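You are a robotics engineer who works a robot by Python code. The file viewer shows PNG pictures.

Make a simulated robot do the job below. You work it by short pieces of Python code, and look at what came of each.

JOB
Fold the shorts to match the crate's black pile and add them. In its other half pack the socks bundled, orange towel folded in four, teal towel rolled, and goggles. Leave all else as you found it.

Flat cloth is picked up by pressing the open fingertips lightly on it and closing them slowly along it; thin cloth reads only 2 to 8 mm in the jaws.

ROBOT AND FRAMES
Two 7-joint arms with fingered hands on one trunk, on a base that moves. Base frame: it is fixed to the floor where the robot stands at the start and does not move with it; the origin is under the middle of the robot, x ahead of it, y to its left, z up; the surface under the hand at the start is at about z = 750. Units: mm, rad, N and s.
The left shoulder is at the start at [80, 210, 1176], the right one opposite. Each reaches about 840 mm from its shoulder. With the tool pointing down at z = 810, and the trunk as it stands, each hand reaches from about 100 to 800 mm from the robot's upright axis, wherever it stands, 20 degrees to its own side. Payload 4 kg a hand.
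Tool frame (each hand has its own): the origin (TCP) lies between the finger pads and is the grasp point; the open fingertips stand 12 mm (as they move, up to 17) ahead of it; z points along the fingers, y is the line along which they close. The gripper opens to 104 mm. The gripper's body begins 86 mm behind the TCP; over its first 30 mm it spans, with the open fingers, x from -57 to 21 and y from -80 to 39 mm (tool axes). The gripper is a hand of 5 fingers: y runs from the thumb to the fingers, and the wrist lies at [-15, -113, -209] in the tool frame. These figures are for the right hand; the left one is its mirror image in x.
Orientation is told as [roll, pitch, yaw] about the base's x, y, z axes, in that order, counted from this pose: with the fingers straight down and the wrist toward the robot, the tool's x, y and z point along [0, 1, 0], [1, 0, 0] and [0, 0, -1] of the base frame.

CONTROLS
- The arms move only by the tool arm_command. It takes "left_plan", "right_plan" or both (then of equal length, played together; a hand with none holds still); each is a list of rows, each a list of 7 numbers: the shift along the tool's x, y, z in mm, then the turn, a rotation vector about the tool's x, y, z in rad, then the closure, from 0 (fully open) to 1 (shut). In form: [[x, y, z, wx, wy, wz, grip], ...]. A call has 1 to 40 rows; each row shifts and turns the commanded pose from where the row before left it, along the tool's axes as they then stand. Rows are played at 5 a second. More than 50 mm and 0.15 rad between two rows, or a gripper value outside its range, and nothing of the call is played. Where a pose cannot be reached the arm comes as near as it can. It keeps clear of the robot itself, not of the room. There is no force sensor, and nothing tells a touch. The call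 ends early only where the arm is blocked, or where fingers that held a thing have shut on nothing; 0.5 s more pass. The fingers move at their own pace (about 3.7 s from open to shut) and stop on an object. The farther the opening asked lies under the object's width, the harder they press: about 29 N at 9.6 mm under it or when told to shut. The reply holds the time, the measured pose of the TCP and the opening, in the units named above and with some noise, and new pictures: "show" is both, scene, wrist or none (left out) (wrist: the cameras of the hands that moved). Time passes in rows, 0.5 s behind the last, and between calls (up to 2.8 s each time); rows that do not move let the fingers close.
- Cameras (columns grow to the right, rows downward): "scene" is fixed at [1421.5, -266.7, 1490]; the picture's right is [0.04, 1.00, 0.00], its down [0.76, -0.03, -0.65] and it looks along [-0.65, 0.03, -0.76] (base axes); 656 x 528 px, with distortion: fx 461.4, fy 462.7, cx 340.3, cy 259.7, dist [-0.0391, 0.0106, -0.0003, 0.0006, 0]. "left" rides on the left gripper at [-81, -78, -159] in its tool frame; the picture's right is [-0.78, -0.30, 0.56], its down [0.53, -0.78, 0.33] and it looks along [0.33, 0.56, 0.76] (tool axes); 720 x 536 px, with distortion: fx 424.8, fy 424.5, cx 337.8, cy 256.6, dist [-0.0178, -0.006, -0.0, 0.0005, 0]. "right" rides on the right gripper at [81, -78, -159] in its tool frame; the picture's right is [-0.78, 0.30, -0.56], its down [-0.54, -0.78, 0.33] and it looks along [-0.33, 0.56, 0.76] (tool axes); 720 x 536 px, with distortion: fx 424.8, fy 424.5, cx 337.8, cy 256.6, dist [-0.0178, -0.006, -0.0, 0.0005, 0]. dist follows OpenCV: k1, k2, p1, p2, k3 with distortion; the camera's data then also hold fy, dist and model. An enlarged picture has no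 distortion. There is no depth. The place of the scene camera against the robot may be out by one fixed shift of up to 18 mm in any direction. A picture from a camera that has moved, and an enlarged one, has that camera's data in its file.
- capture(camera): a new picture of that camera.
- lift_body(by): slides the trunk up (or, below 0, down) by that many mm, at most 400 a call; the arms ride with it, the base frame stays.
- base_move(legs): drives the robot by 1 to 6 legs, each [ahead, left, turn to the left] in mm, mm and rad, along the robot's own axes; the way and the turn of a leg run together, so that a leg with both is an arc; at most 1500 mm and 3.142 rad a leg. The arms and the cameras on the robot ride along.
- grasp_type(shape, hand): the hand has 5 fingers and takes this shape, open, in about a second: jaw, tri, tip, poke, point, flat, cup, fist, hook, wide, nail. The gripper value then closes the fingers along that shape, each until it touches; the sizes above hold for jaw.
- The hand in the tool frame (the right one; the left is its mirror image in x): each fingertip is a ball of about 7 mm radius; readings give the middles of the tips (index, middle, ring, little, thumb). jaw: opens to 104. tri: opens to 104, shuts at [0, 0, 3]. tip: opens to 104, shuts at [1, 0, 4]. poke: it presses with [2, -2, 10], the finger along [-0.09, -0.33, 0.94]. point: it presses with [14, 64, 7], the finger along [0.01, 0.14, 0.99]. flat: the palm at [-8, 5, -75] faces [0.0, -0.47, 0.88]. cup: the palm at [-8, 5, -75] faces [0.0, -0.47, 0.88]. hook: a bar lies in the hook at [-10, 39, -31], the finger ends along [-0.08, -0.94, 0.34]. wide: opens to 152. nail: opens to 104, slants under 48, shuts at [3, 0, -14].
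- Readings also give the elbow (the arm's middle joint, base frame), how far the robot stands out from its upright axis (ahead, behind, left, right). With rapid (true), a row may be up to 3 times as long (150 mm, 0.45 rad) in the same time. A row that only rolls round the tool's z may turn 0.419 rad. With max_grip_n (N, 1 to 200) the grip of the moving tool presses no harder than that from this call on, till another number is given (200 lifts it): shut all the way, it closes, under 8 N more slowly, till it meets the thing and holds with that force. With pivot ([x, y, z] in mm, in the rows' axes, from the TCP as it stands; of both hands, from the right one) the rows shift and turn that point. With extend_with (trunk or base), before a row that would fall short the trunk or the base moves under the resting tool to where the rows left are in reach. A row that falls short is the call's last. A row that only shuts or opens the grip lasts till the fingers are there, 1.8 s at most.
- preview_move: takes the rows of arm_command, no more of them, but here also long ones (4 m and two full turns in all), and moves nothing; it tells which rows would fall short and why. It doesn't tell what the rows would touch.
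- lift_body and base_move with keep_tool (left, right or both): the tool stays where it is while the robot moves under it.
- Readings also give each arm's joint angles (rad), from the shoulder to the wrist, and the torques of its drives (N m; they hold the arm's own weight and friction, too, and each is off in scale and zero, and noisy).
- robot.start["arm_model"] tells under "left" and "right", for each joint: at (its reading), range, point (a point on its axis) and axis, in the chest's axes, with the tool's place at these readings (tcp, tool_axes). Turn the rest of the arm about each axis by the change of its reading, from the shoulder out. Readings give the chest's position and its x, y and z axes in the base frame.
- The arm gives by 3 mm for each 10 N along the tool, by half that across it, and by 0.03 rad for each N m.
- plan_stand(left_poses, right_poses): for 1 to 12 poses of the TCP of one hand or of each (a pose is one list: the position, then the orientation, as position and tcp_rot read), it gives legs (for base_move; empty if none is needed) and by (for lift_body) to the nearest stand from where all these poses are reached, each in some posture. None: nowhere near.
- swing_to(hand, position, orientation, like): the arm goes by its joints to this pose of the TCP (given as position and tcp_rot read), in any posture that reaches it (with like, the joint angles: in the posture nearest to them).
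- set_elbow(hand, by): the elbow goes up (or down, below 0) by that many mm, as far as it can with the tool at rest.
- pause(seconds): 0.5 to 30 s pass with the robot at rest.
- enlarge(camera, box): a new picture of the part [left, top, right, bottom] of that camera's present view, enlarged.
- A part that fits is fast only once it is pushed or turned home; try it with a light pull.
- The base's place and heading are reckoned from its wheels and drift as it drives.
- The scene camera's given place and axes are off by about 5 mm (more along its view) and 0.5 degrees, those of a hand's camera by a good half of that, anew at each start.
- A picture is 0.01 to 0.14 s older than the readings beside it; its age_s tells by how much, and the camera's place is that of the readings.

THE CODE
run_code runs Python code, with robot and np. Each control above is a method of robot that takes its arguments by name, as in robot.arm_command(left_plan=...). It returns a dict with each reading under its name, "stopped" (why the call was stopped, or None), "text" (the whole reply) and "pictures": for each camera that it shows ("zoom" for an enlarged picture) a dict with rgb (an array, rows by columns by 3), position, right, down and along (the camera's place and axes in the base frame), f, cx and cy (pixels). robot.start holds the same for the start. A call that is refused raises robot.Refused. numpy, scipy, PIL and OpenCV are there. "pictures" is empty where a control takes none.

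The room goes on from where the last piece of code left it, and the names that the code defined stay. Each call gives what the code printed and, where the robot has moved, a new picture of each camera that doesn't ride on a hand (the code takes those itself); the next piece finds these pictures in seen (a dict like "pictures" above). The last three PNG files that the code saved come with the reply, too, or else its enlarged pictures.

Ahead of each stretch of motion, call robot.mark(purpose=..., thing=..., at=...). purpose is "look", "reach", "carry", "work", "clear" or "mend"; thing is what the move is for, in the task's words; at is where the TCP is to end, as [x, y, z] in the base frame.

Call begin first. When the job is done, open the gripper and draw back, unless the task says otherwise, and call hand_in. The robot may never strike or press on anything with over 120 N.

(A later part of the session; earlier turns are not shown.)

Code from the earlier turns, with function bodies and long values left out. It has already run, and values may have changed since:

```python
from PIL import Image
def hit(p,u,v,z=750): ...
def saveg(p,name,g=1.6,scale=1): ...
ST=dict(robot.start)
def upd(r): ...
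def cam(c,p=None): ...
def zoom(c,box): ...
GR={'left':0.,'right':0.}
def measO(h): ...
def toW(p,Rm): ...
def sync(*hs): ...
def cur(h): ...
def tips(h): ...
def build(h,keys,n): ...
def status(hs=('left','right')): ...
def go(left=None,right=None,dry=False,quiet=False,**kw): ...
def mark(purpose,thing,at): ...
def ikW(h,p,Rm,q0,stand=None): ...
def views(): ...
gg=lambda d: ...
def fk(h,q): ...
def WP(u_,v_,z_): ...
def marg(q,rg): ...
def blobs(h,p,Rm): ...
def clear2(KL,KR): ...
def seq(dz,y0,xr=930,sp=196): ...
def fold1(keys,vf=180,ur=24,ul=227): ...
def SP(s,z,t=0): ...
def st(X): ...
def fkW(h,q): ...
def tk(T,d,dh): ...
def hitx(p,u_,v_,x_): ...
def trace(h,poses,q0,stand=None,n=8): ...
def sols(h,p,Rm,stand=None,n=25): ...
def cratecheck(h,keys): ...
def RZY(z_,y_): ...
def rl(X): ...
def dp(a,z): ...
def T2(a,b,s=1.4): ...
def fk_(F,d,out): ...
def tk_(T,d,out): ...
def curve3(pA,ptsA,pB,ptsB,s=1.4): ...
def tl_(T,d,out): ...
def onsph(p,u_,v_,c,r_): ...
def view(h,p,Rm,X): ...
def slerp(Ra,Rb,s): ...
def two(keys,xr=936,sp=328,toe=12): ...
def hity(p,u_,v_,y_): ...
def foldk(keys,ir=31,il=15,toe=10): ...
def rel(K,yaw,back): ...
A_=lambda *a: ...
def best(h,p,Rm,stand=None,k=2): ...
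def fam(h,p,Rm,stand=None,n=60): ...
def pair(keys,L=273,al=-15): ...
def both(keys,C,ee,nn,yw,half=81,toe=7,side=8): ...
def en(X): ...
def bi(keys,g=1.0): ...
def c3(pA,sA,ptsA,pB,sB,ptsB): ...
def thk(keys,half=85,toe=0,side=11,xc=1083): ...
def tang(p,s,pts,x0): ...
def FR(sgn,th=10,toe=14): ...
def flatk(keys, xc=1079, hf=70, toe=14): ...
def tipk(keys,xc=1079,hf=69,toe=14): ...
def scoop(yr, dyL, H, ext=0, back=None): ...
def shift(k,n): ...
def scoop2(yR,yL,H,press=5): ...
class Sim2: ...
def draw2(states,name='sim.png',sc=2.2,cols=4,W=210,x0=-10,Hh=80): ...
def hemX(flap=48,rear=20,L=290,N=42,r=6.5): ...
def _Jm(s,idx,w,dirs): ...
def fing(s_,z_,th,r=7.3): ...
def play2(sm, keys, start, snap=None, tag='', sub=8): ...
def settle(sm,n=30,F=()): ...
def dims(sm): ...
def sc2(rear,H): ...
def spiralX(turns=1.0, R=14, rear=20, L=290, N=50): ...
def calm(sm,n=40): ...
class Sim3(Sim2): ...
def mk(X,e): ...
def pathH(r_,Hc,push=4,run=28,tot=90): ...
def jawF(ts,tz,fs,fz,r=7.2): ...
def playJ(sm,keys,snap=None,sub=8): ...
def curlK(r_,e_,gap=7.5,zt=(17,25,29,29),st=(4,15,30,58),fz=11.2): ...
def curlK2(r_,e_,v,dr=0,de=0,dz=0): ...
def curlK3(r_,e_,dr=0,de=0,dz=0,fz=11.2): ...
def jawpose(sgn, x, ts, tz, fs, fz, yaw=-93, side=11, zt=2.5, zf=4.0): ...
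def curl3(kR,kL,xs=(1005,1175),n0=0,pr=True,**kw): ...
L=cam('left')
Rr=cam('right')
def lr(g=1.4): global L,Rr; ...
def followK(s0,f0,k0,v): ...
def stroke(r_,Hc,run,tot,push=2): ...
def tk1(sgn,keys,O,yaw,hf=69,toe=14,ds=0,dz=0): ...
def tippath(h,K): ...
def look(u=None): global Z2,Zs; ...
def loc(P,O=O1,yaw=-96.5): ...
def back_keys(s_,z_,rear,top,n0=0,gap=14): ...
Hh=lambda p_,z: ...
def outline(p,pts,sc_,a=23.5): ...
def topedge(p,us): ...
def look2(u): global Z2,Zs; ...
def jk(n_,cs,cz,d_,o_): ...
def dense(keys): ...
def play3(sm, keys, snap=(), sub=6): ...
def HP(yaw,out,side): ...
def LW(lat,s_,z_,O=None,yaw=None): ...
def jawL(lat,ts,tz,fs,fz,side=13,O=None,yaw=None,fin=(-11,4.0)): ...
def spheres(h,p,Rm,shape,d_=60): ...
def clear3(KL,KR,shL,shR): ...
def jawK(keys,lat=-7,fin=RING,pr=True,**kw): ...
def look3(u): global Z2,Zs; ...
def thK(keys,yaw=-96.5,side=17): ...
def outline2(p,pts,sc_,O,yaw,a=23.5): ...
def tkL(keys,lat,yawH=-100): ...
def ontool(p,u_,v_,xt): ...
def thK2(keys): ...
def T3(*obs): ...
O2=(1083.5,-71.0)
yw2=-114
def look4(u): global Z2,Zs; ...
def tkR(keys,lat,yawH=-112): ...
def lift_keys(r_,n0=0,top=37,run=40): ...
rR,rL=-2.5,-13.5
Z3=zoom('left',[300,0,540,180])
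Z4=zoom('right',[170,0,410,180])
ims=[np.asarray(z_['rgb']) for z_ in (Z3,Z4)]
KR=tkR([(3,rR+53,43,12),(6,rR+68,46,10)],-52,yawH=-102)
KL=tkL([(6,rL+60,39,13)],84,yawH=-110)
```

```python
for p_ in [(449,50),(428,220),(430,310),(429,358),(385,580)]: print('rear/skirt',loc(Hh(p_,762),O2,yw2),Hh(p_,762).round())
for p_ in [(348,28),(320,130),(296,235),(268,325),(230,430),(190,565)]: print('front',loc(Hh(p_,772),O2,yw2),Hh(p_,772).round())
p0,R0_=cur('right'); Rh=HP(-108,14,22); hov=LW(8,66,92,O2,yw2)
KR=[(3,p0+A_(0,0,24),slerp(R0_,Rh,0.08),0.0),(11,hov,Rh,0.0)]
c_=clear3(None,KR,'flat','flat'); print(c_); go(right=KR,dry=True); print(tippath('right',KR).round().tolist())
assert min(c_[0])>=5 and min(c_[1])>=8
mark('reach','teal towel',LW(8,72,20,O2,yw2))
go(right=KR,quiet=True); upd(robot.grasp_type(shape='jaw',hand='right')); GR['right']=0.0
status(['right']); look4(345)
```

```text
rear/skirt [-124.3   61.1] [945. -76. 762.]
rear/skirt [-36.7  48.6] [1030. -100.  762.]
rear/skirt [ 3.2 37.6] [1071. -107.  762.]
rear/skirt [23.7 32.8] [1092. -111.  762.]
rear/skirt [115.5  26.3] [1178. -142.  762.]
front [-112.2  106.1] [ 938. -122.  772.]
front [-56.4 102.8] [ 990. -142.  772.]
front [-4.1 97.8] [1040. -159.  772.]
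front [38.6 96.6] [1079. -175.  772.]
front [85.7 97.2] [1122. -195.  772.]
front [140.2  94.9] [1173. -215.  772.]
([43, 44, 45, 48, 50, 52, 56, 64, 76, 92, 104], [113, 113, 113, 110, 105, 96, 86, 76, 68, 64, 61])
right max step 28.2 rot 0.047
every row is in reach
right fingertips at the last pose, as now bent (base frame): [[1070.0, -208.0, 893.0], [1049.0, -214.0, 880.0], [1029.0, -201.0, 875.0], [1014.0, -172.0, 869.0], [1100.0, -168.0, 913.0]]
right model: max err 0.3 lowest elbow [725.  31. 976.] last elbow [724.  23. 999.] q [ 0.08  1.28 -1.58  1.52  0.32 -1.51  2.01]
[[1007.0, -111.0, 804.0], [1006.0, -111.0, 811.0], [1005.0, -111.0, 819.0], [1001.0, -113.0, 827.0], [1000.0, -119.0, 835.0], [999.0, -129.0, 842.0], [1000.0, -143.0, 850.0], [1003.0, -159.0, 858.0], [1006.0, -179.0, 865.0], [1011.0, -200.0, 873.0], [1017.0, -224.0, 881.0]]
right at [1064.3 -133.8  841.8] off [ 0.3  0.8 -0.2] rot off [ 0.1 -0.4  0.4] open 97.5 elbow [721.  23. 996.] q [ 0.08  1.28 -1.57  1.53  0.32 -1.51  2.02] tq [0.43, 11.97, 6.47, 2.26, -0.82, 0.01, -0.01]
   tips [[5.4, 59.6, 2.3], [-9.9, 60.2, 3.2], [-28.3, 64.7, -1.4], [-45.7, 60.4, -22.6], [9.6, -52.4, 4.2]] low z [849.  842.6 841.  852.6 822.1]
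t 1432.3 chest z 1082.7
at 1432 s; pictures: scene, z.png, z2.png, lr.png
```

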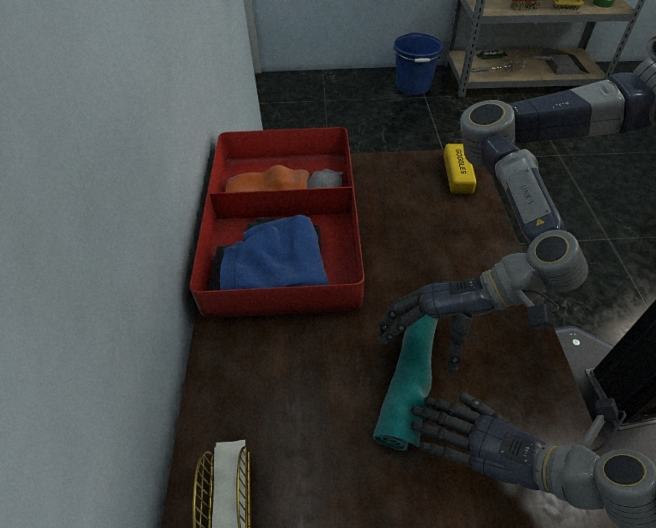

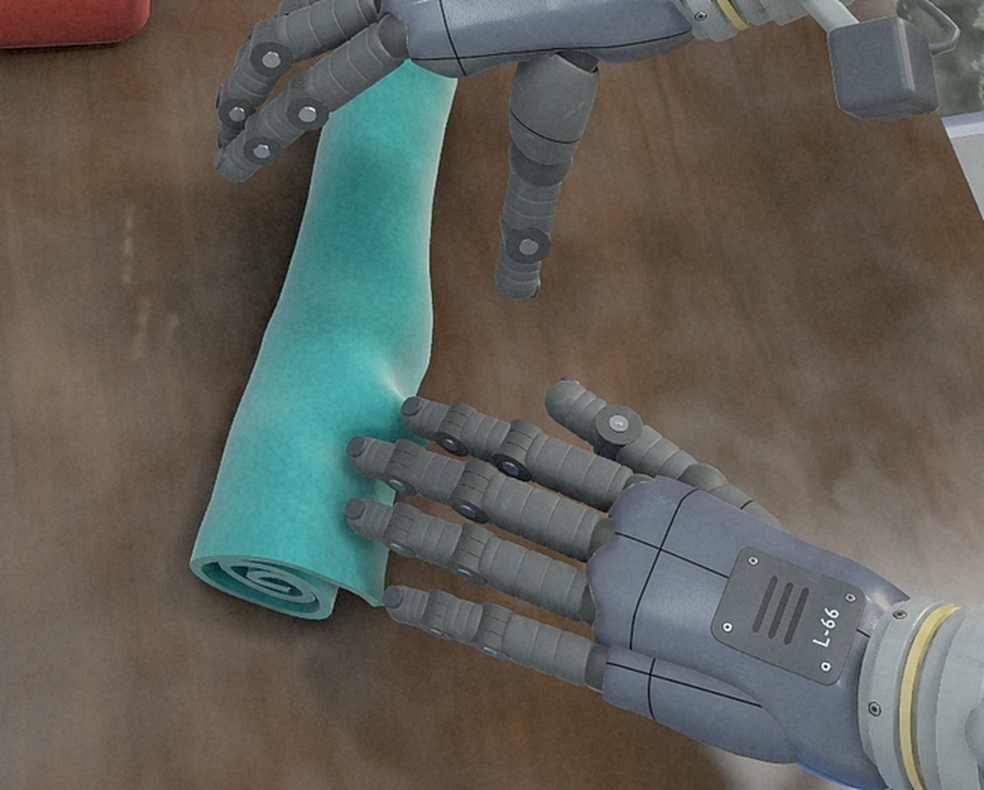

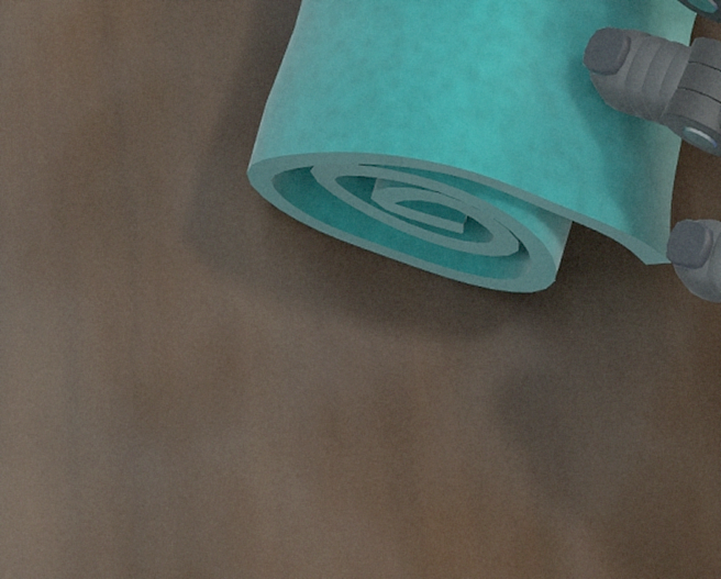

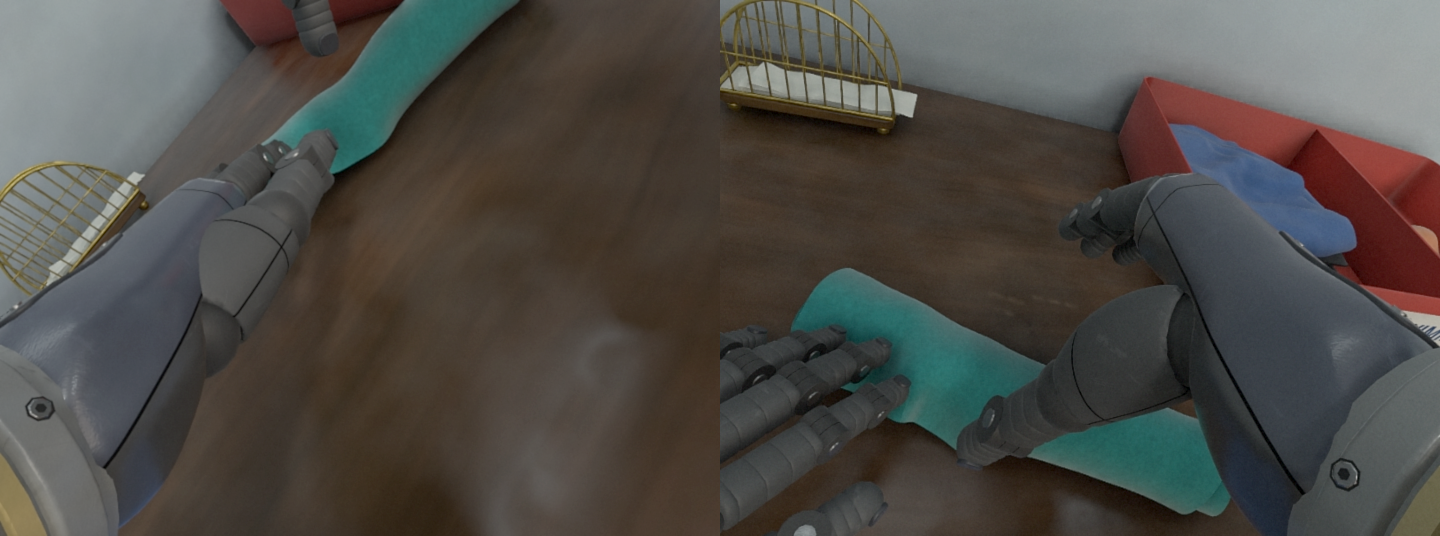

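```python
OFFR=A_(1.0,1.5,0.0)
Rg=HP(-110,10,22); pa=LW(7,67,19.5,O2,yw2)-OFFR; pg=LW(7,73,19,O2,yw2)-OFFR
KR=[(5,pa+A_(0,0,28),Rg,gg(92)),(9,pa,Rg,gg(88))]
c_=clear3(None,KR,'flat','jaw'); print(c_); go(right=KR,dry=True)
assert min(c_[0])>=3 and min(c_[1])>=8
go(right=KR,quiet=True); print([ (loc(t_,O2,yw2).tolist(),round(t_[2]-750,1)) for t_ in tips('right')])
pL,RL=cur('left')
KR=[(9,pg,HP(-110,12,22),gg(46)),(11,pg,HP(-110,12,22),gg(46))]
KL=[(6,None,None,None),(11,pL+A_(14,22,22),RL,0.0)]
go(left=KL,right=KR,max_grip_n=2); print([ (loc(t_,O2,yw2).tolist(),round(t_[2]-750,1)) for t_ in tips('right')]); look4(345)
```

```text
([31, 31, 31, 30, 30, 30, 31, 30, 30], [72, 69, 68, 69, 71, 71, 71, 72, 72])
right max step 9.8 rot 0.016
every row is in reach
right fingertips at the last pose, as now bent (base frame): [[1080.0, -182.0, 780.0], [1065.0, -180.0, 773.0], [1047.0, -176.0, 771.0], [1027.0, -165.0, 783.0], [1115.0, -73.0, 761.0]]
right model: max err 0.2 lowest elbow [725.  35. 965.] last elbow [725.  35. 965.] q [ 0.07  1.16 -1.63  1.41  0.27 -1.4   2.09]
[([17.3, 109.3], np.float64(25.4)), ([1.9, 113.0], np.float64(19.4)), ([-14.8, 114.3], np.float64(17.2)), ([-33.6, 114.6], np.float64(23.1)), ([4.0, 22.5], np.float64(9.4))]
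left at [1198.8  -37.2  763.7] off [ 0.9  1.1 -1.3] rot off [ 0.1 -0.1 -0.2] open 0.0 elbow [1437.  298. 1109.] q [ 1.17  1.62 -2.19  1.75 -0.39  0.13  1.86] tq [0.49, 9.56, 5.06, 1.49, 0.06, -0.27, -0.01]
   tips [[-12.6, 95.6, -25.1], [11.1, 106.3, -19.9], [33.3, 97.7, -24.1], [55.5, 75.1, -36.5], [-40.3, 55.0, -46.7]] low z [806.6 803.1 803.7 808.5 818.3]
right at [1059.9 -141.   768.9] off [ 0.7  1.  -0.1] rot off [ 0.5 -0.6  0.5] open 42.2 elbow [721.  35. 965.] q [ 0.08  1.16 -1.65  1.41  0.24 -1.39  2.09] tq [0.42, 12.14, 6.32, 2.9, -0.76, 0.01, -0.01]
   tips [[5.9, 28.1, 4.2], [-11.0, 28.7, 4.6], [-26.7, 24.7, 0.3], [-43.2, 27.1, -12.4], [-0.4, -28.6, 3.2]] low z [765.8 759.2 756.5 762.3 753.3]
t 1438.2 chest z 1083.7
[([16.1, 100.8], np.float64(22.8)), ([0.8, 103.9], np.float64(16.2)), ([-15.6, 101.7], np.float64(13.5)), ([-35.5, 104.5], np.float64(19.3)), ([5.6, 46.2], np.float64(10.3))]
at 1438 s; pictures: scene, z.png, z2.png, lr.png
```

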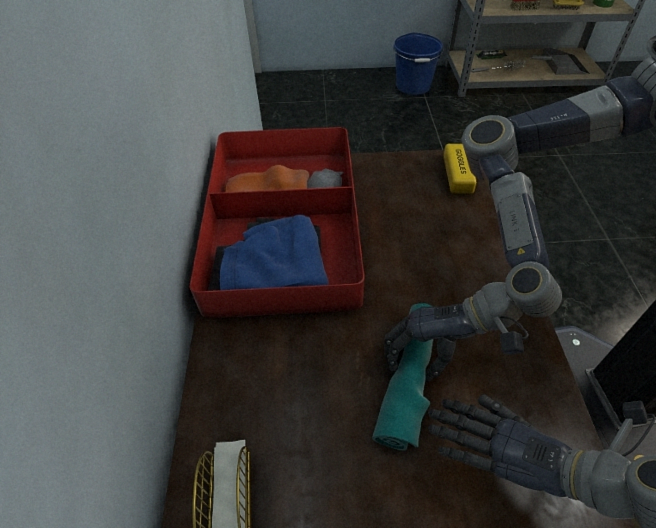

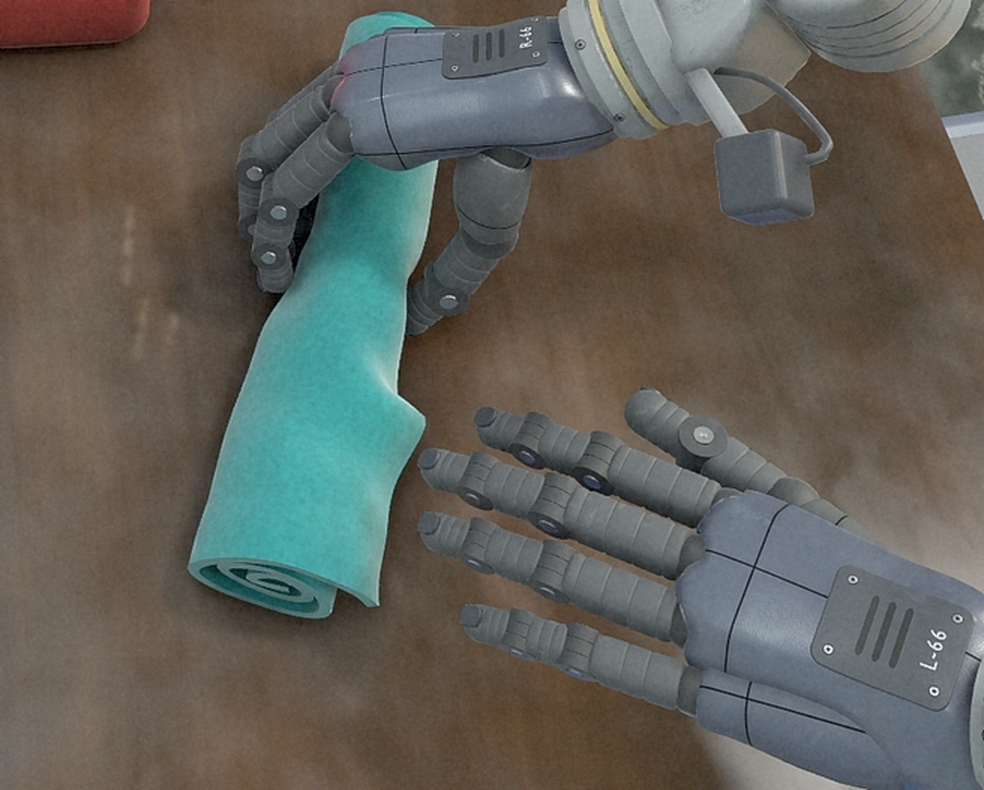

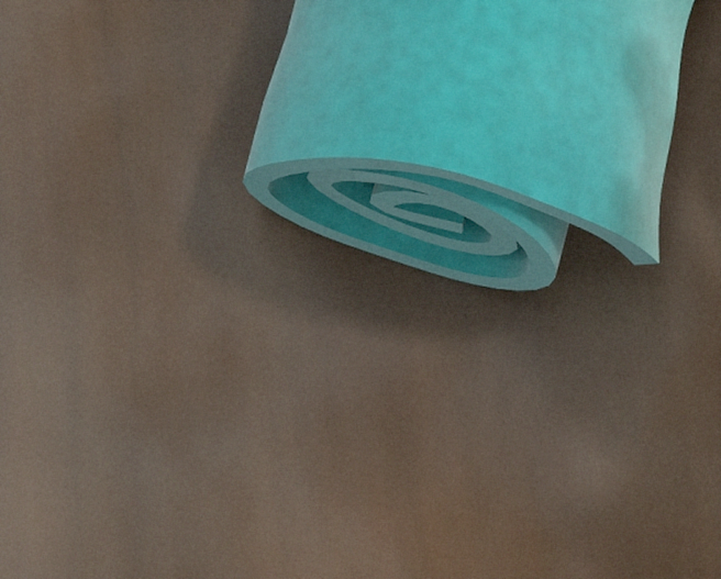

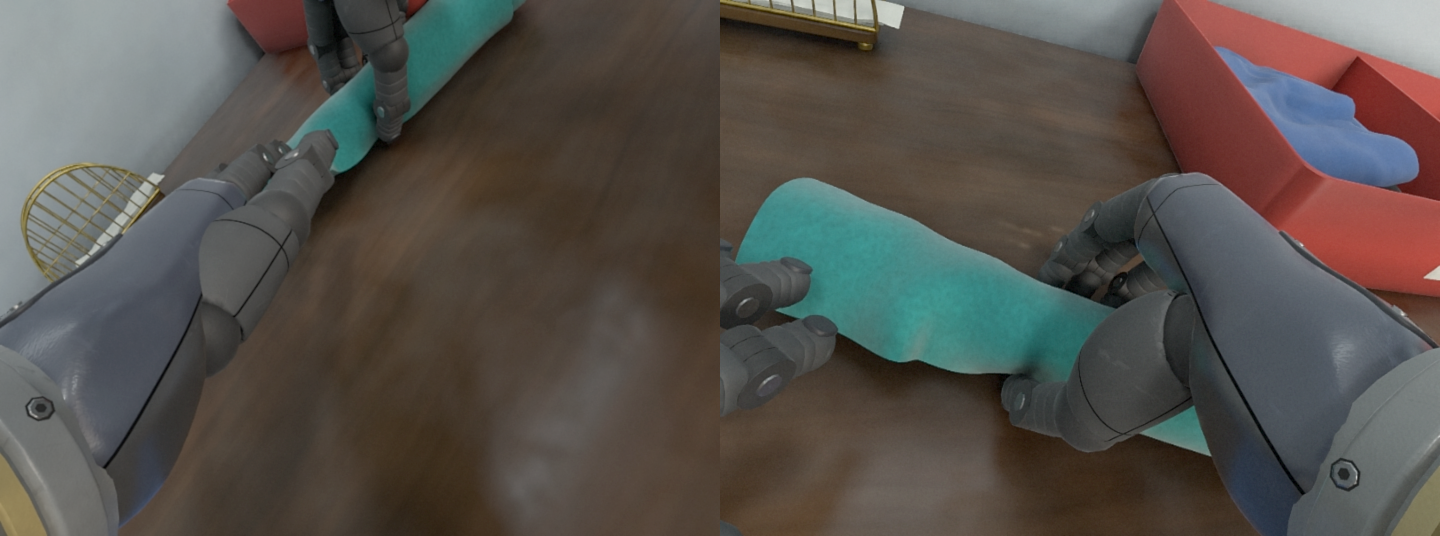

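```python
upd(robot.pause(seconds=0.5)); status(['right']); look4(345)
```

```text
right at [1060.  -140.8  769.4] off [0.8 1.2 0.4] rot off [ 0.4 -0.6  0.5] open 35.4 elbow [721.  35. 965.] q [ 0.08  1.16 -1.65  1.41  0.24 -1.39  2.09] tq [0.6, 12.05, 6.32, 3.09, -0.74, -0.18, -0.01]
   tips [[5.8, 25.2, 4.2], [-10.8, 26.4, 3.7], [-27.1, 21.0, 0.1], [-42.8, 23.5, -11.7], [0.7, -26.1, 2.5]] low z [765.7 760.2 756.3 761.7 755.2]
t 1438.8 chest z 1083.7
at 1439 s; pictures: scene, z.png, z2.png, lr.png
```

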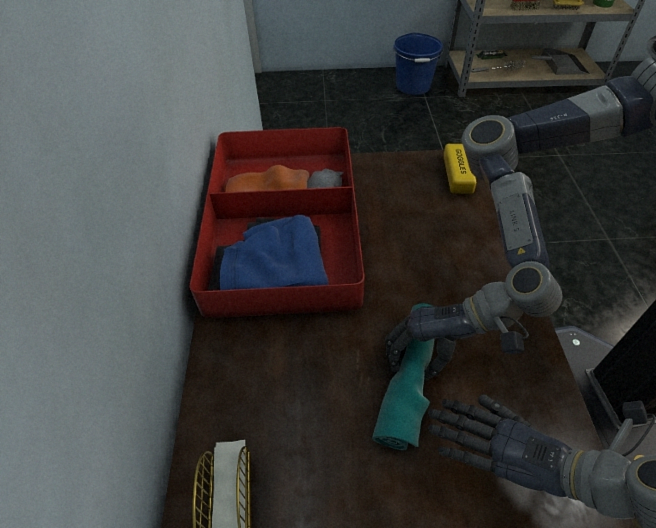

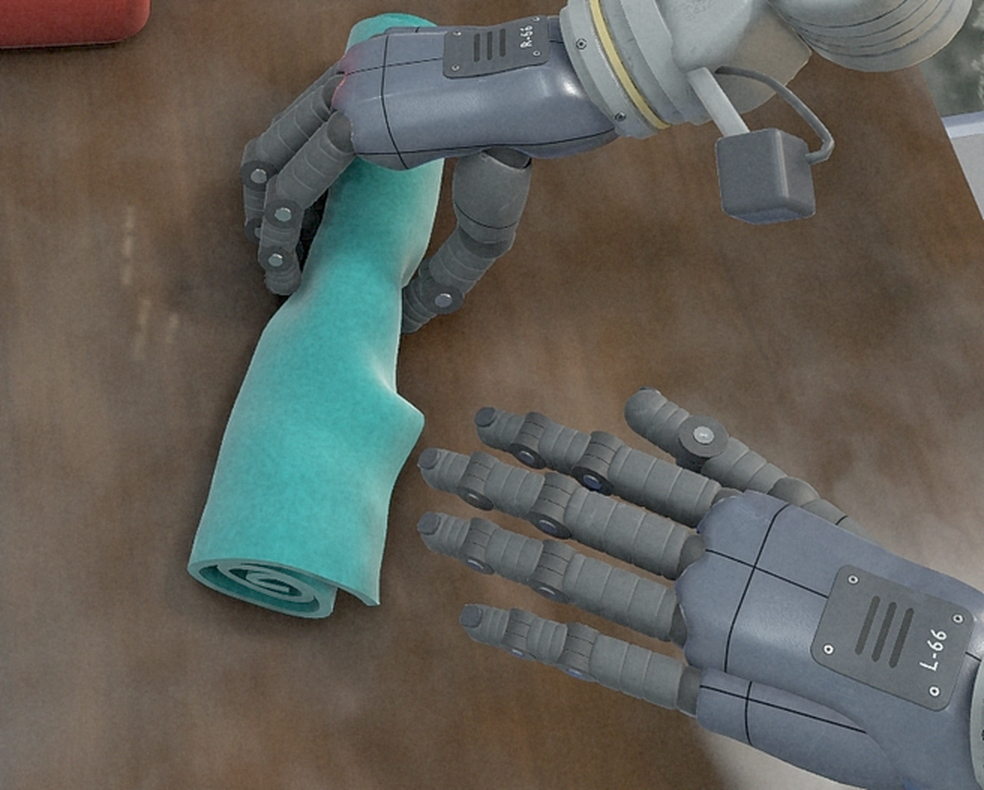

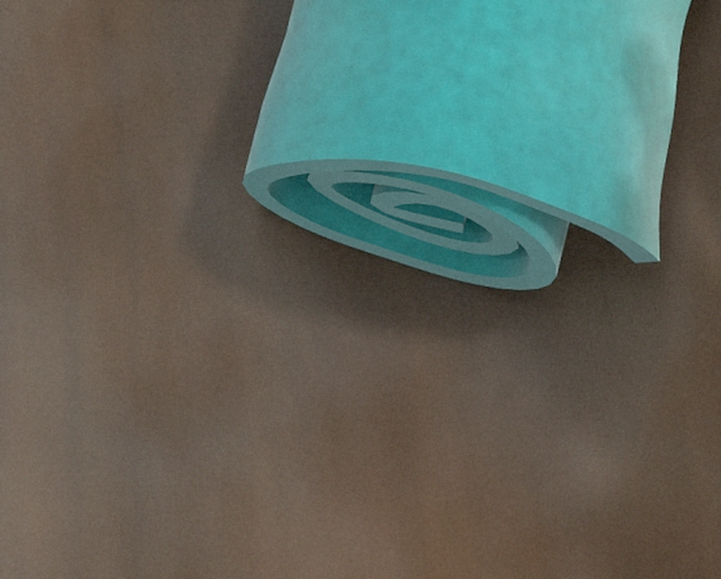

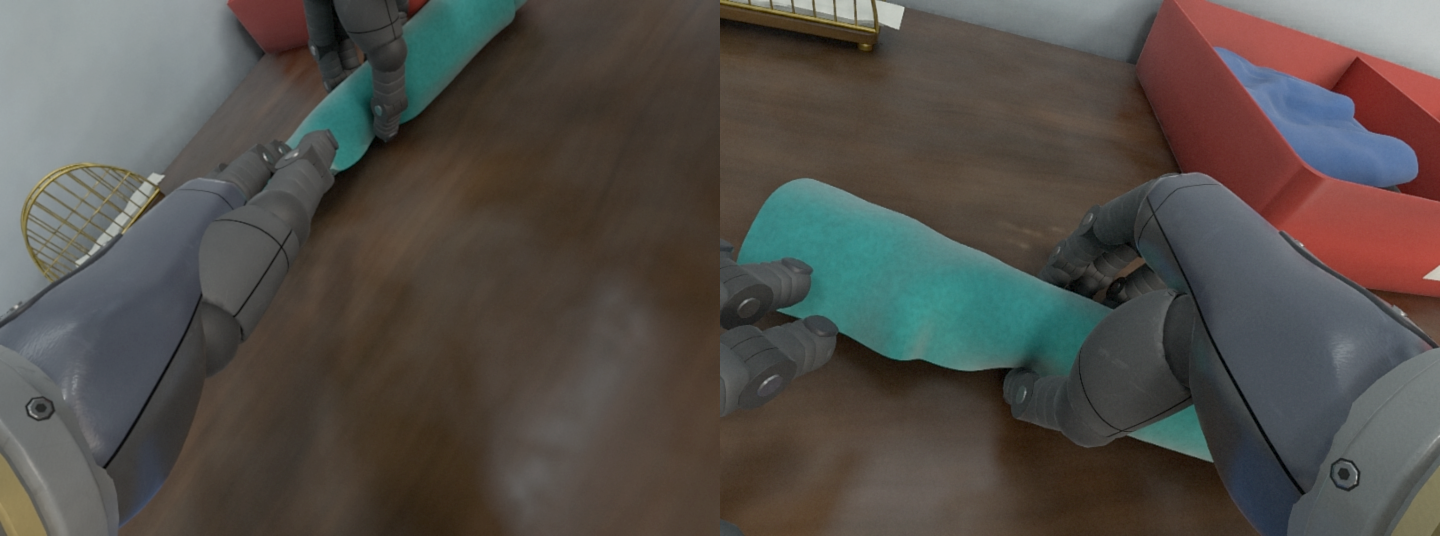

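```python
Rg=HP(-110,12,22)
KR=[(4,pg,Rg,None),(8,pg+A_(0,0,22),Rg,None),(14,pg+A_(-6,-4,95),HP(-113,10,22),None)]
KL=[(12,A_(1268,-10,812),RL,0.0)]
c_=clear3(KL,KR,'flat','jaw'); print(c_)
assert min(c_[0])>=3 and min(c_[1])>=8
mark('carry','teal towel',A_(511,-352,775))
go(left=KL,right=KR)
Zs=zoom('scene',[320,270,520,470]); saveg(Zs,'z.png',1.4,1.5); lr()
```

```text
([61, 60, 59, 60, 64, 69, 76, 83, 90, 98, 108, 119, 127, 132], [77, 77, 77, 77, 77, 77, 77, 77, 78, 79, 81, 82, 84, 89])
left at [1269.    -9.7  810.9] off [ 1.   0.3 -1.1] rot off [ 0.1 -0.1 -0.2] open 0.0 elbow [1441.  366. 1138.] q [ 1.4   1.72 -2.09  1.74 -0.36  0.4   1.8 ] tq [1.17, 9.75, 5.22, 0.86, 0.36, -0.13, -0.06]
   tips [[-12.6, 95.6, -25.1], [11.1, 106.3, -19.9], [33.3, 97.7, -24.1], [55.5, 75.1, -36.5], [-40.3, 55.0, -46.7]] low z [853.8 850.3 850.9 855.7 865.5]
right at [1053.3 -145.4  864.4] off [0.1 0.6 0.4] rot off [ 0.4 -0.7  0.4] open 25.9 elbow [ 720.   20. 1009.] q [ 0.09  1.33 -1.49  1.5   0.43 -1.56  1.99] tq [0.63, 12.66, 6.69, 2.05, -0.81, 0.17, 0.0]
   tips [[6.2, 19.5, 3.1], [-11.6, 20.7, 4.2], [-27.3, 14.9, -0.1], [-43.3, 15.6, -12.3], [0.1, -22.8, 3.0]] low z [860.1 852.6 849.6 854.8 851. ]
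t 1442.2 chest z 1082.7
at 1443 s; pictures: scene, z.png, lr.png
```

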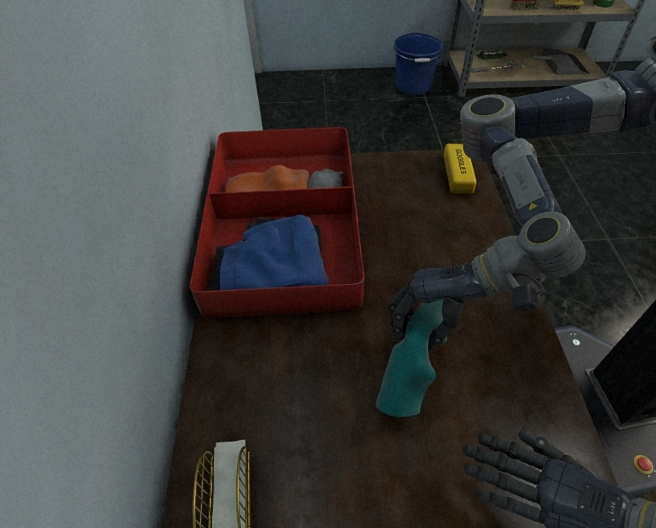

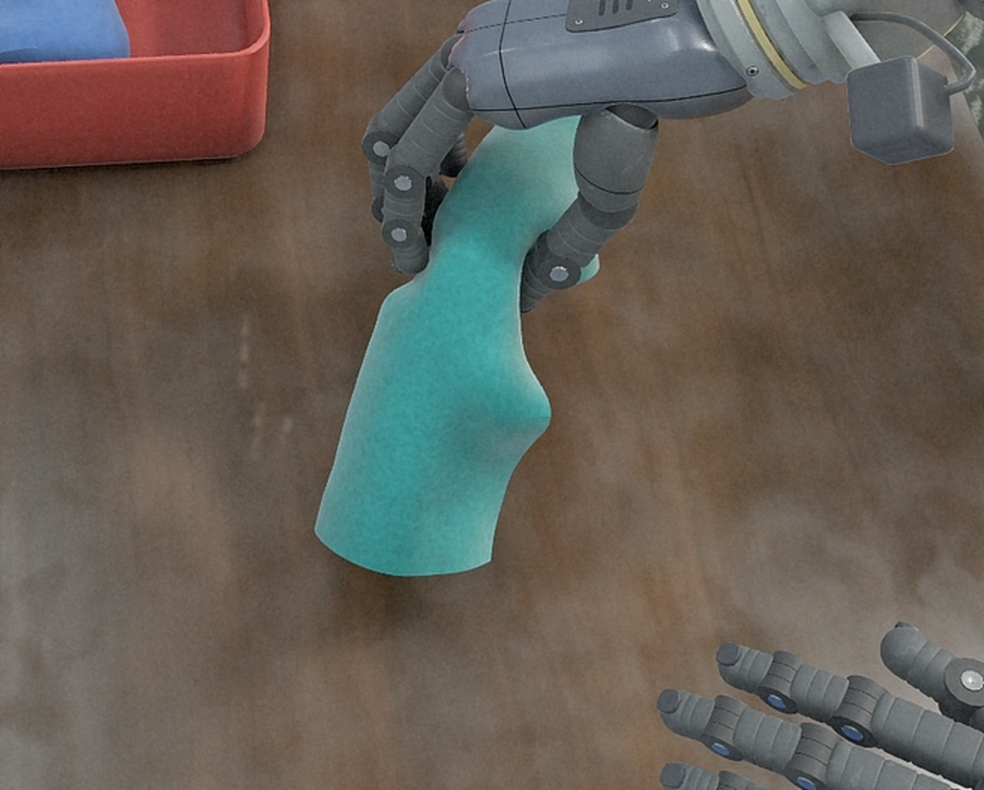

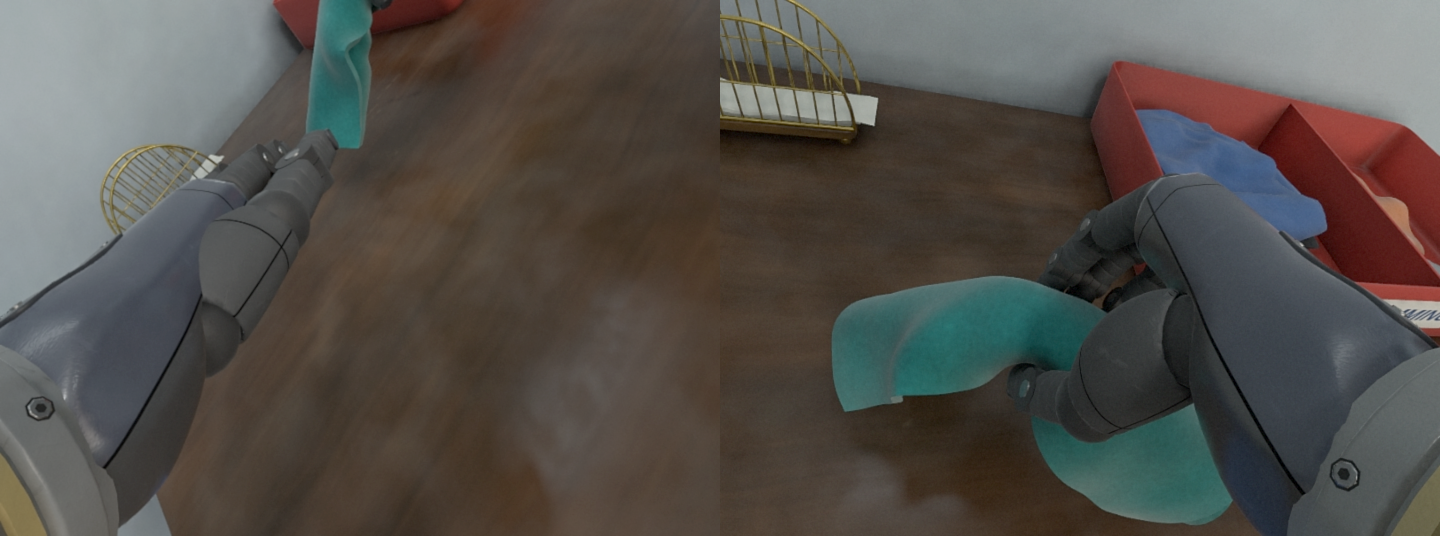

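```python
Z3=zoom('left',[250,0,450,170]); saveg(Z3,'z3.png',1.5,1.3)
Z4=zoom('right',[80,240,560,536]); saveg(Z4,'z4.png',1.5,1.4)
print('left flap corner',T3((L,1,360,148),(Zs,1.5,491,561),(Rr,1,845-720,411)))
print('left end top',T3((Zs,1.5,385,573),(Rr,1,833-720,335)))
print('left end front',T3((Zs,1.5,315,532),(Rr,1,852-720,303)))
print('pucker',T3((Zs,1.5,550,415),(Rr,1,897-720,398),(L,1,347,52)))
print('right bit'); c3(Zs,1.5,[(598,262),(590,280)],Rr,1,[(1035-720,440),(1055-720,478),(1110-720,510),(1160-720,522),(1195-720,524),(1230-720,505)])
print(toW(*measO('right'))[0].round())
```

```text
left flap corner (array([1144., -139.,  786.]), array([1.9, 0.6, 1.8]))
left end top (array([1154., -181.,  798.]), array([2.9, 2.9]))
left end front (array([1143., -204.,  802.]), array([8.3, 8.3]))
pucker (array([1115., -121.,  851.]), array([0.6, 1.1, 0.8]))
right bit
(598, 262) [1045.2  -87.3  841.7] 0.01
(590, 280) [1051.3  -91.6  839.2] 0.57
[1053. -145.  864.]
at 1443 s; pictures: z3.png, z4.png
```

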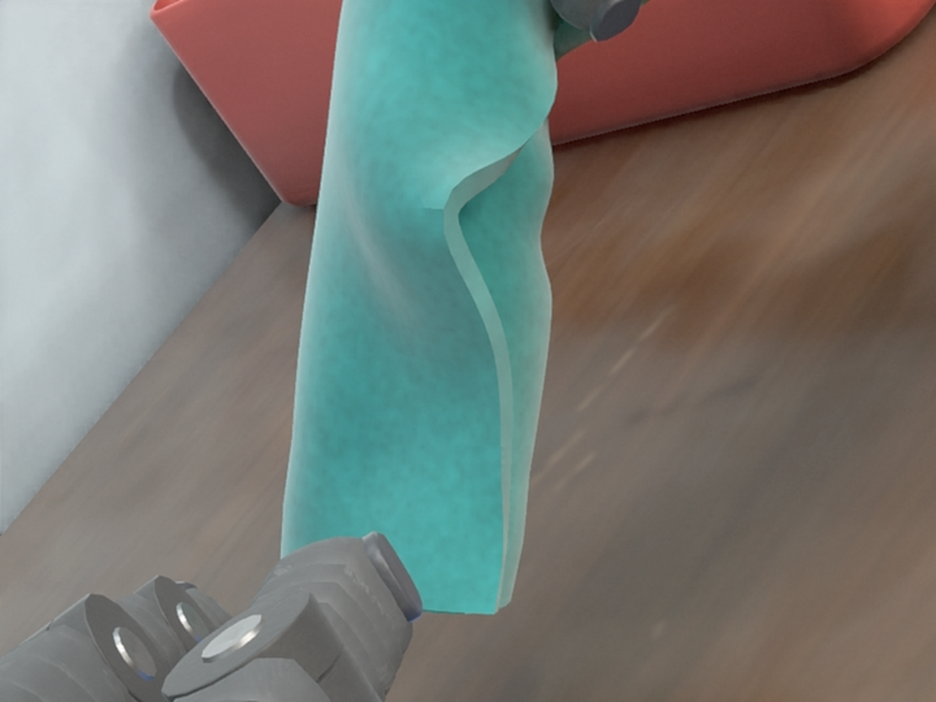

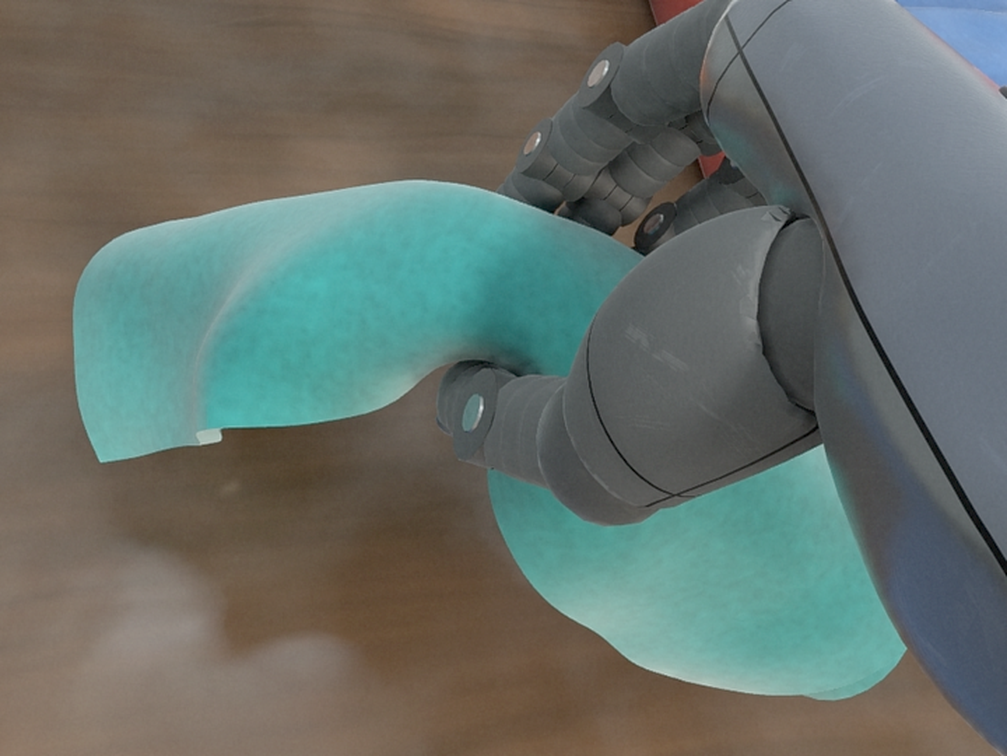

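```python
print([hit(Rr,u_,v_,z_).round() for u_,v_,z_ in ((475,524,815),(475,524,830),(510,505,815))])
KR=[(6,A_(1022,-162,940),HP(-119,10,22),None),(16,A_(790,-275,968),HP(-144,11,22),None),(29,A_(492,-345,952),HP(-168,12,22),None)]
go(right=KR,dry=True); print(cratecheck('right',KR))
q_=np.array(ST['right_joint angles']); qs=[]
for p_,Rm in build('right',KR,29)[1]: q_,e_,el=ikW('right',p_,Rm,q_); qs.append(q_.round(2))
print(np.array(qs)[::4])
for yaw,o_,z_ in ((-168,22,783),(-180,22,783),(-160,22,783)):
    q2_,e_,el=ikW('right',A_(505,-348,z_),HP(yaw,o_,22),q_); print(yaw,round(e_,1),q2_.round(2),el.round())
```

```text
[array([976., -72., 815.]), array([985., -70., 830.]), array([953., -78., 815.])]
right max step 31.5 rot 0.044
every row is in reach
right fingertips at the last pose, as now bent (base frame): [[511.0, -367.0, 949.0], [505.0, -352.0, 943.0], [507.0, -335.0, 940.0], [502.0, -317.0, 945.0], [551.0, -351.0, 939.0]]
right model: max err 0.3 lowest elbow [ 727.   18. 1017.] last elbow [ 558.   67. 1065.] q [ 0.68  1.52 -1.3   0.72  0.49 -1.31  1.65]
(np.float64(96.7), 'row', 1, 'blob', 2, 'wall', 2)
[[ 0.07  1.35 -1.47  1.49  0.45 -1.6   1.98]
 [ 0.09  1.45 -1.38  1.49  0.53 -1.7   1.94]
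 [ 0.18  1.48 -1.35  1.47  0.54 -1.76  1.93]
 [ 0.38  1.5  -1.32  1.42  0.54 -1.71  1.87]
 [ 0.52  1.5  -1.31  1.32  0.53 -1.64  1.81]
 [ 0.62  1.51 -1.3   1.18  0.52 -1.56  1.76]
 [ 0.67  1.52 -1.3   0.98  0.5  -1.45  1.7 ]
 [ 0.68  1.52 -1.3   0.72  0.49 -1.31  1.65]]
-168 0.0 [ 0.57  1.23 -1.51  0.58  0.18 -1.11  2.02] [593.  64. 984.]
-180 0.1 [ 0.31  1.27 -1.46  0.18  0.25 -1.15  2.07] [659.  34. 993.]
-160 0.0 [ 0.68  1.22 -1.53  0.72  0.15 -1.02  1.96] [566.  83. 979.]
at 1443 s; pictures: scene
```

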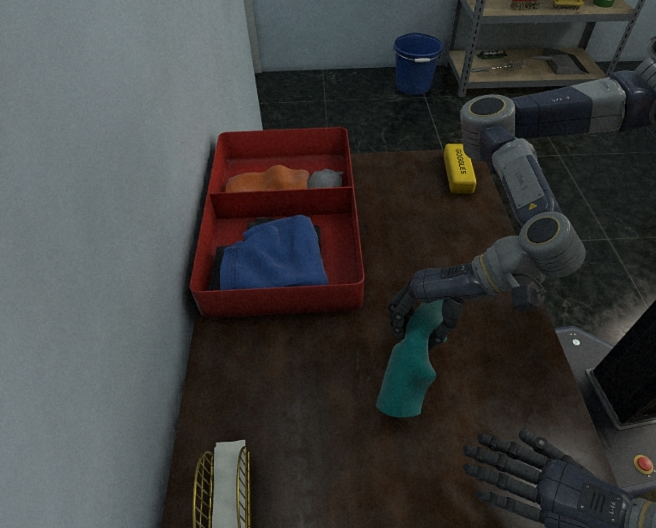

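```python
KR[-1]=(30,A_(482,-348,950),HP(-172,12,22),None)
go(right=KR)
def lookC():
    global Zs,Rr
    Zs=zoom('scene',[200,60,400,230]); saveg(Zs,'z.png',1.5,1.5)
    Rr=cam('right'); saveg(Rr,'r.png',1.4,1.4)
lookC()
```

```text
right at [ 482.1 -351.8  944.6] off [ 0.1 -3.8 -5.4] rot off [ 0.2 -0.3  0.6] open 24.8 elbow [ 568.   58. 1063.] q [ 0.62  1.52 -1.27  0.62  0.46 -1.31  1.67] tq [0.42, 16.14, 2.66, 2.62, -0.82, 0.5, 0.04]
   tips [[6.2, 19.5, 3.1], [-11.0, 20.2, 3.8], [-27.3, 14.9, -0.1], [-43.3, 15.6, -12.3], [0.4, -23.0, 2.6]] low z [941.  934.2 930.8 936.2 930.7]
t 1450.0 chest z 1082.0
at 1451 s; pictures: scene, z.png, r.png
```

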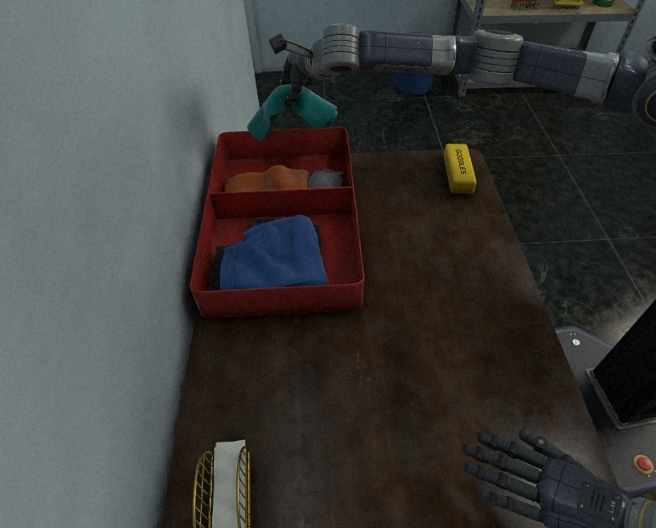

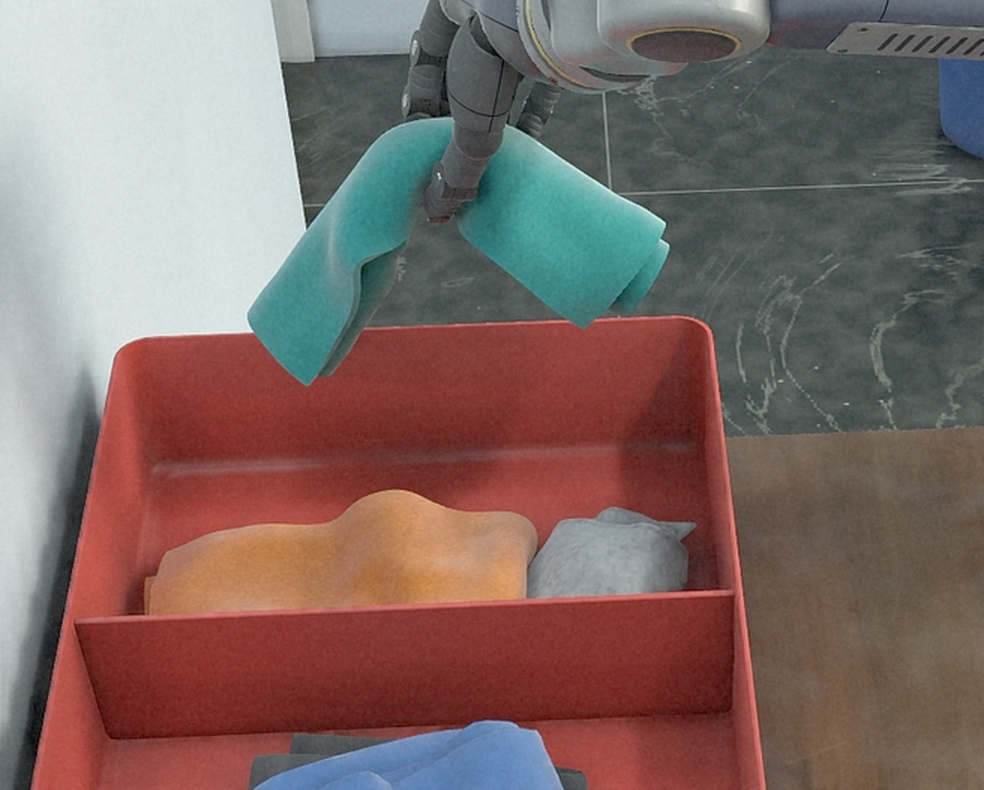

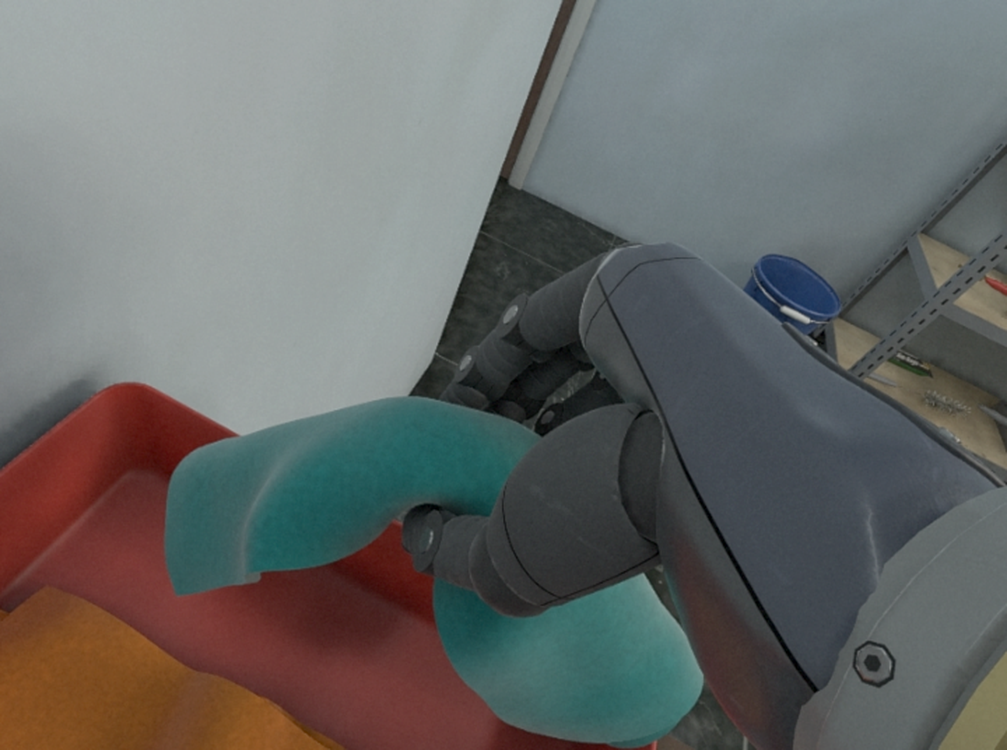

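```python
print('far flap corner',T3((Zs,1.5,306,385),(Rr,1.4,177,595)))
print('far end top',T3((Zs,1.5,248,318),(Rr,1.4,172,475)),T3((Zs,1.5,248,318),(Rr,1.4,185,457)))
print('pucker',T3((Zs,1.5,362,262),(Rr,1.4,250,578)))
edge=[(435,590),(440,640),(470,690),(520,725),(590,742),(640,746),(680,725),(701,690),(690,650),(660,600)]
print('near half'); c3(Zs,1.5,[(584,327),(665,224),(669,245),(630,312),(520,280),(460,228)],Rr,1.4,edge)
print('rim',[hit(Zs,u_/1.5,v_/1.5,832).round().tolist() for u_,v_ in ((160,336),(400,326),(680,317),(713,345))],[hit(Rr,u_/1.4,v_/1.4,832).round().tolist() for u_,v_ in ((165,392),(232,433),(30,443))])
print('floor edge',[hit(Rr,u_/1.4,v_/1.4,754).round().tolist() for u_,v_ in ((145,472),(330,570),(420,625),(60,545))])
print('orange edge',[hit(Rr,u_/1.4,v_/1.4,772).round().tolist() for u_,v_ in ((52,588),(120,622),(190,668),(260,697),(330,745))])
print('orange/socks, scene',[hit(Zs,u_/1.5,v_/1.5,z_).round().tolist() for u_,v_,z_ in ((170,548,775),(270,525,775),(395,490,790),(490,512,778),(570,519,785),(615,508,788),(695,524,775))])
print(toW(*measO('right'))[0].round(1))
```

```text
far flap corner (array([ 534., -421.,  858.]), array([2.4, 2.4]))
far end top (array([ 504., -449.,  877.]), array([1.9, 1.9])) (array([ 492., -452.,  871.]), array([3.2, 3.2]))
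pucker (array([ 538., -386.,  928.]), array([3.2, 3.2]))
near half
(584, 327) [ 514.6 -282.3  873. ] 0.19
(665, 224) [ 489.  -242.6  910.8] 2.24
(669, 245) [ 461.4 -238.1  883.9] 0.04
(630, 312) [ 508.7 -259.3  877. ] 0.0
(520, 280) [ 528.  -311.3  908.9] 0.02
(460, 228) [ 524.2 -337.7  934.8] 0.05
rim [[450.0, -504.0, 832.0], [448.0, -379.0, 832.0], [447.0, -232.0, 832.0], [473.0, -216.0, 832.0]] [[449.0, -506.0, 832.0], [451.0, -464.0, 832.0], [505.0, -531.0, 832.0]]
floor edge [[459.0, -519.0, 754.0], [454.0, -393.0, 754.0], [456.0, -332.0, 754.0], [516.0, -523.0, 754.0]]
orange edge [[538.0, -500.0, 772.0], [535.0, -463.0, 772.0], [536.0, -422.0, 772.0], [531.0, -386.0, 772.0], [533.0, -346.0, 772.0]]
orange/socks, scene [[553.0, -498.0, 775.0], [537.0, -449.0, 775.0], [531.0, -383.0, 790.0], [536.0, -335.0, 778.0], [552.0, -293.0, 785.0], [548.0, -270.0, 788.0], [547.0, -229.0, 775.0]]
[ 482.1 -351.8  944.6]
at 1451 s; pictures: none, as the robot has not moved
```

```python
sync('right')
def spheresJ(p,Rm,d_):
    a=d_/2; F_=[((6,a,3.5),7.5),((-11,a,4),7.5),((-28,a-3,0),7.5),((-43,a-2,-12),7.5),((6,0.75*a+14,-9),8.5),((-11,0.72*a+21,-9),8.5),((-28,0.72*a+17,-12),8.5),((-11,0.55*a+35,-33),9.5),((-28,0.55*a+31,-35),9.5),((6,0.55*a+23,-33),9.5),((-44,0.55*a+18,-42),9),((-11,28,-72),14),((-42,20,-72),14)]
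    body=[((-18,0,-95),40),((-15,-45,-130),45),((-15,-85,-175),45),((-15,-113,-209),50),((81,-78,-159),30),((5,-d_/4-28,-52),20)]
    return [(p+Rm@np.array(c_,float),r_) for c_,r_ in F_+body]
WALLS=[((448,455),(-524,-213)),((668,676),(-524,-213)),((448,934),(-219,-213)),((448,934),(-526,-519))]
def wallgap(K,d0=None):
    rows,path=build('right',K,K[-1][0]); out=[]
    for r_,(p_,Rm) in zip(rows,path):
        B1=spheresJ(p_,Rm,d0 or 14+104*(1-r_[6])); out.append([round(min(np.linalg.norm(b-np.clip(b,[xr_[0],yr_[0],750],[xr_[1],yr_[1],832]))-rb for b,rb in B1)) for xr_,yr_ in WALLS])
    return np.array(out).T.tolist()
KR=[(6,A_(479,-360,880),HP(-176,14,22),None),(10,A_(486,-360,848),HP(-178,17,22),None),(14,A_(497,-350,822),HP(-176,20,22),None)]
go(right=KR,dry=True); print(wallgap(KR,43))
assert min(map(min,wallgap(KR,43)))>=0
go(right=KR); lookC()
```

```text
right max step 12.4 rot 0.016
every row is in reach
right fingertips at the last pose, as now bent (base frame): [[516.0, -366.0, 827.0], [512.0, -350.0, 821.0], [514.0, -334.0, 817.0], [513.0, -314.0, 823.0], [554.0, -356.0, 812.0]]
right model: max err 0.3 lowest elbow [ 610.   47. 1005.] last elbow [ 610.   47. 1005.] q [ 0.48  1.32 -1.44  0.46  0.25 -1.22  1.98]
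[[87, 75, 64, 54, 44, 35, 26, 19, 12, 7, 5, 5, 1, 1], [180, 172, 164, 157, 151, 145, 138, 128, 117, 107, 98, 89, 80, 72], [129, 122, 116, 111, 106, 102, 98, 95, 92, 88, 83, 75, 67, 59], [179, 172, 165, 160, 155, 152, 150, 148, 146, 145, 145, 147, 150, 153]]
right at [ 497.4 -350.5  822.1] off [ 0.4 -0.5  0.1] rot off [ 0.3 -0.1 -0.3] open 24.8 elbow [ 608.   48. 1006.] q [ 0.49  1.32 -1.43  0.48  0.25 -1.23  1.98] tq [0.53, 16.09, 2.08, 1.83, -0.78, 0.17, -0.05]
   tips [[6.2, 19.5, 3.1], [-11.0, 20.2, 3.8], [-27.8, 14.0, 0.5], [-43.3, 15.6, -12.3], [0.4, -23.0, 2.6]] low z [821.2 814.8 809.8 816.1 805.1]
t 1455.0 chest z 1082.9
at 1455 s; pictures: scene, z.png, r.png
```

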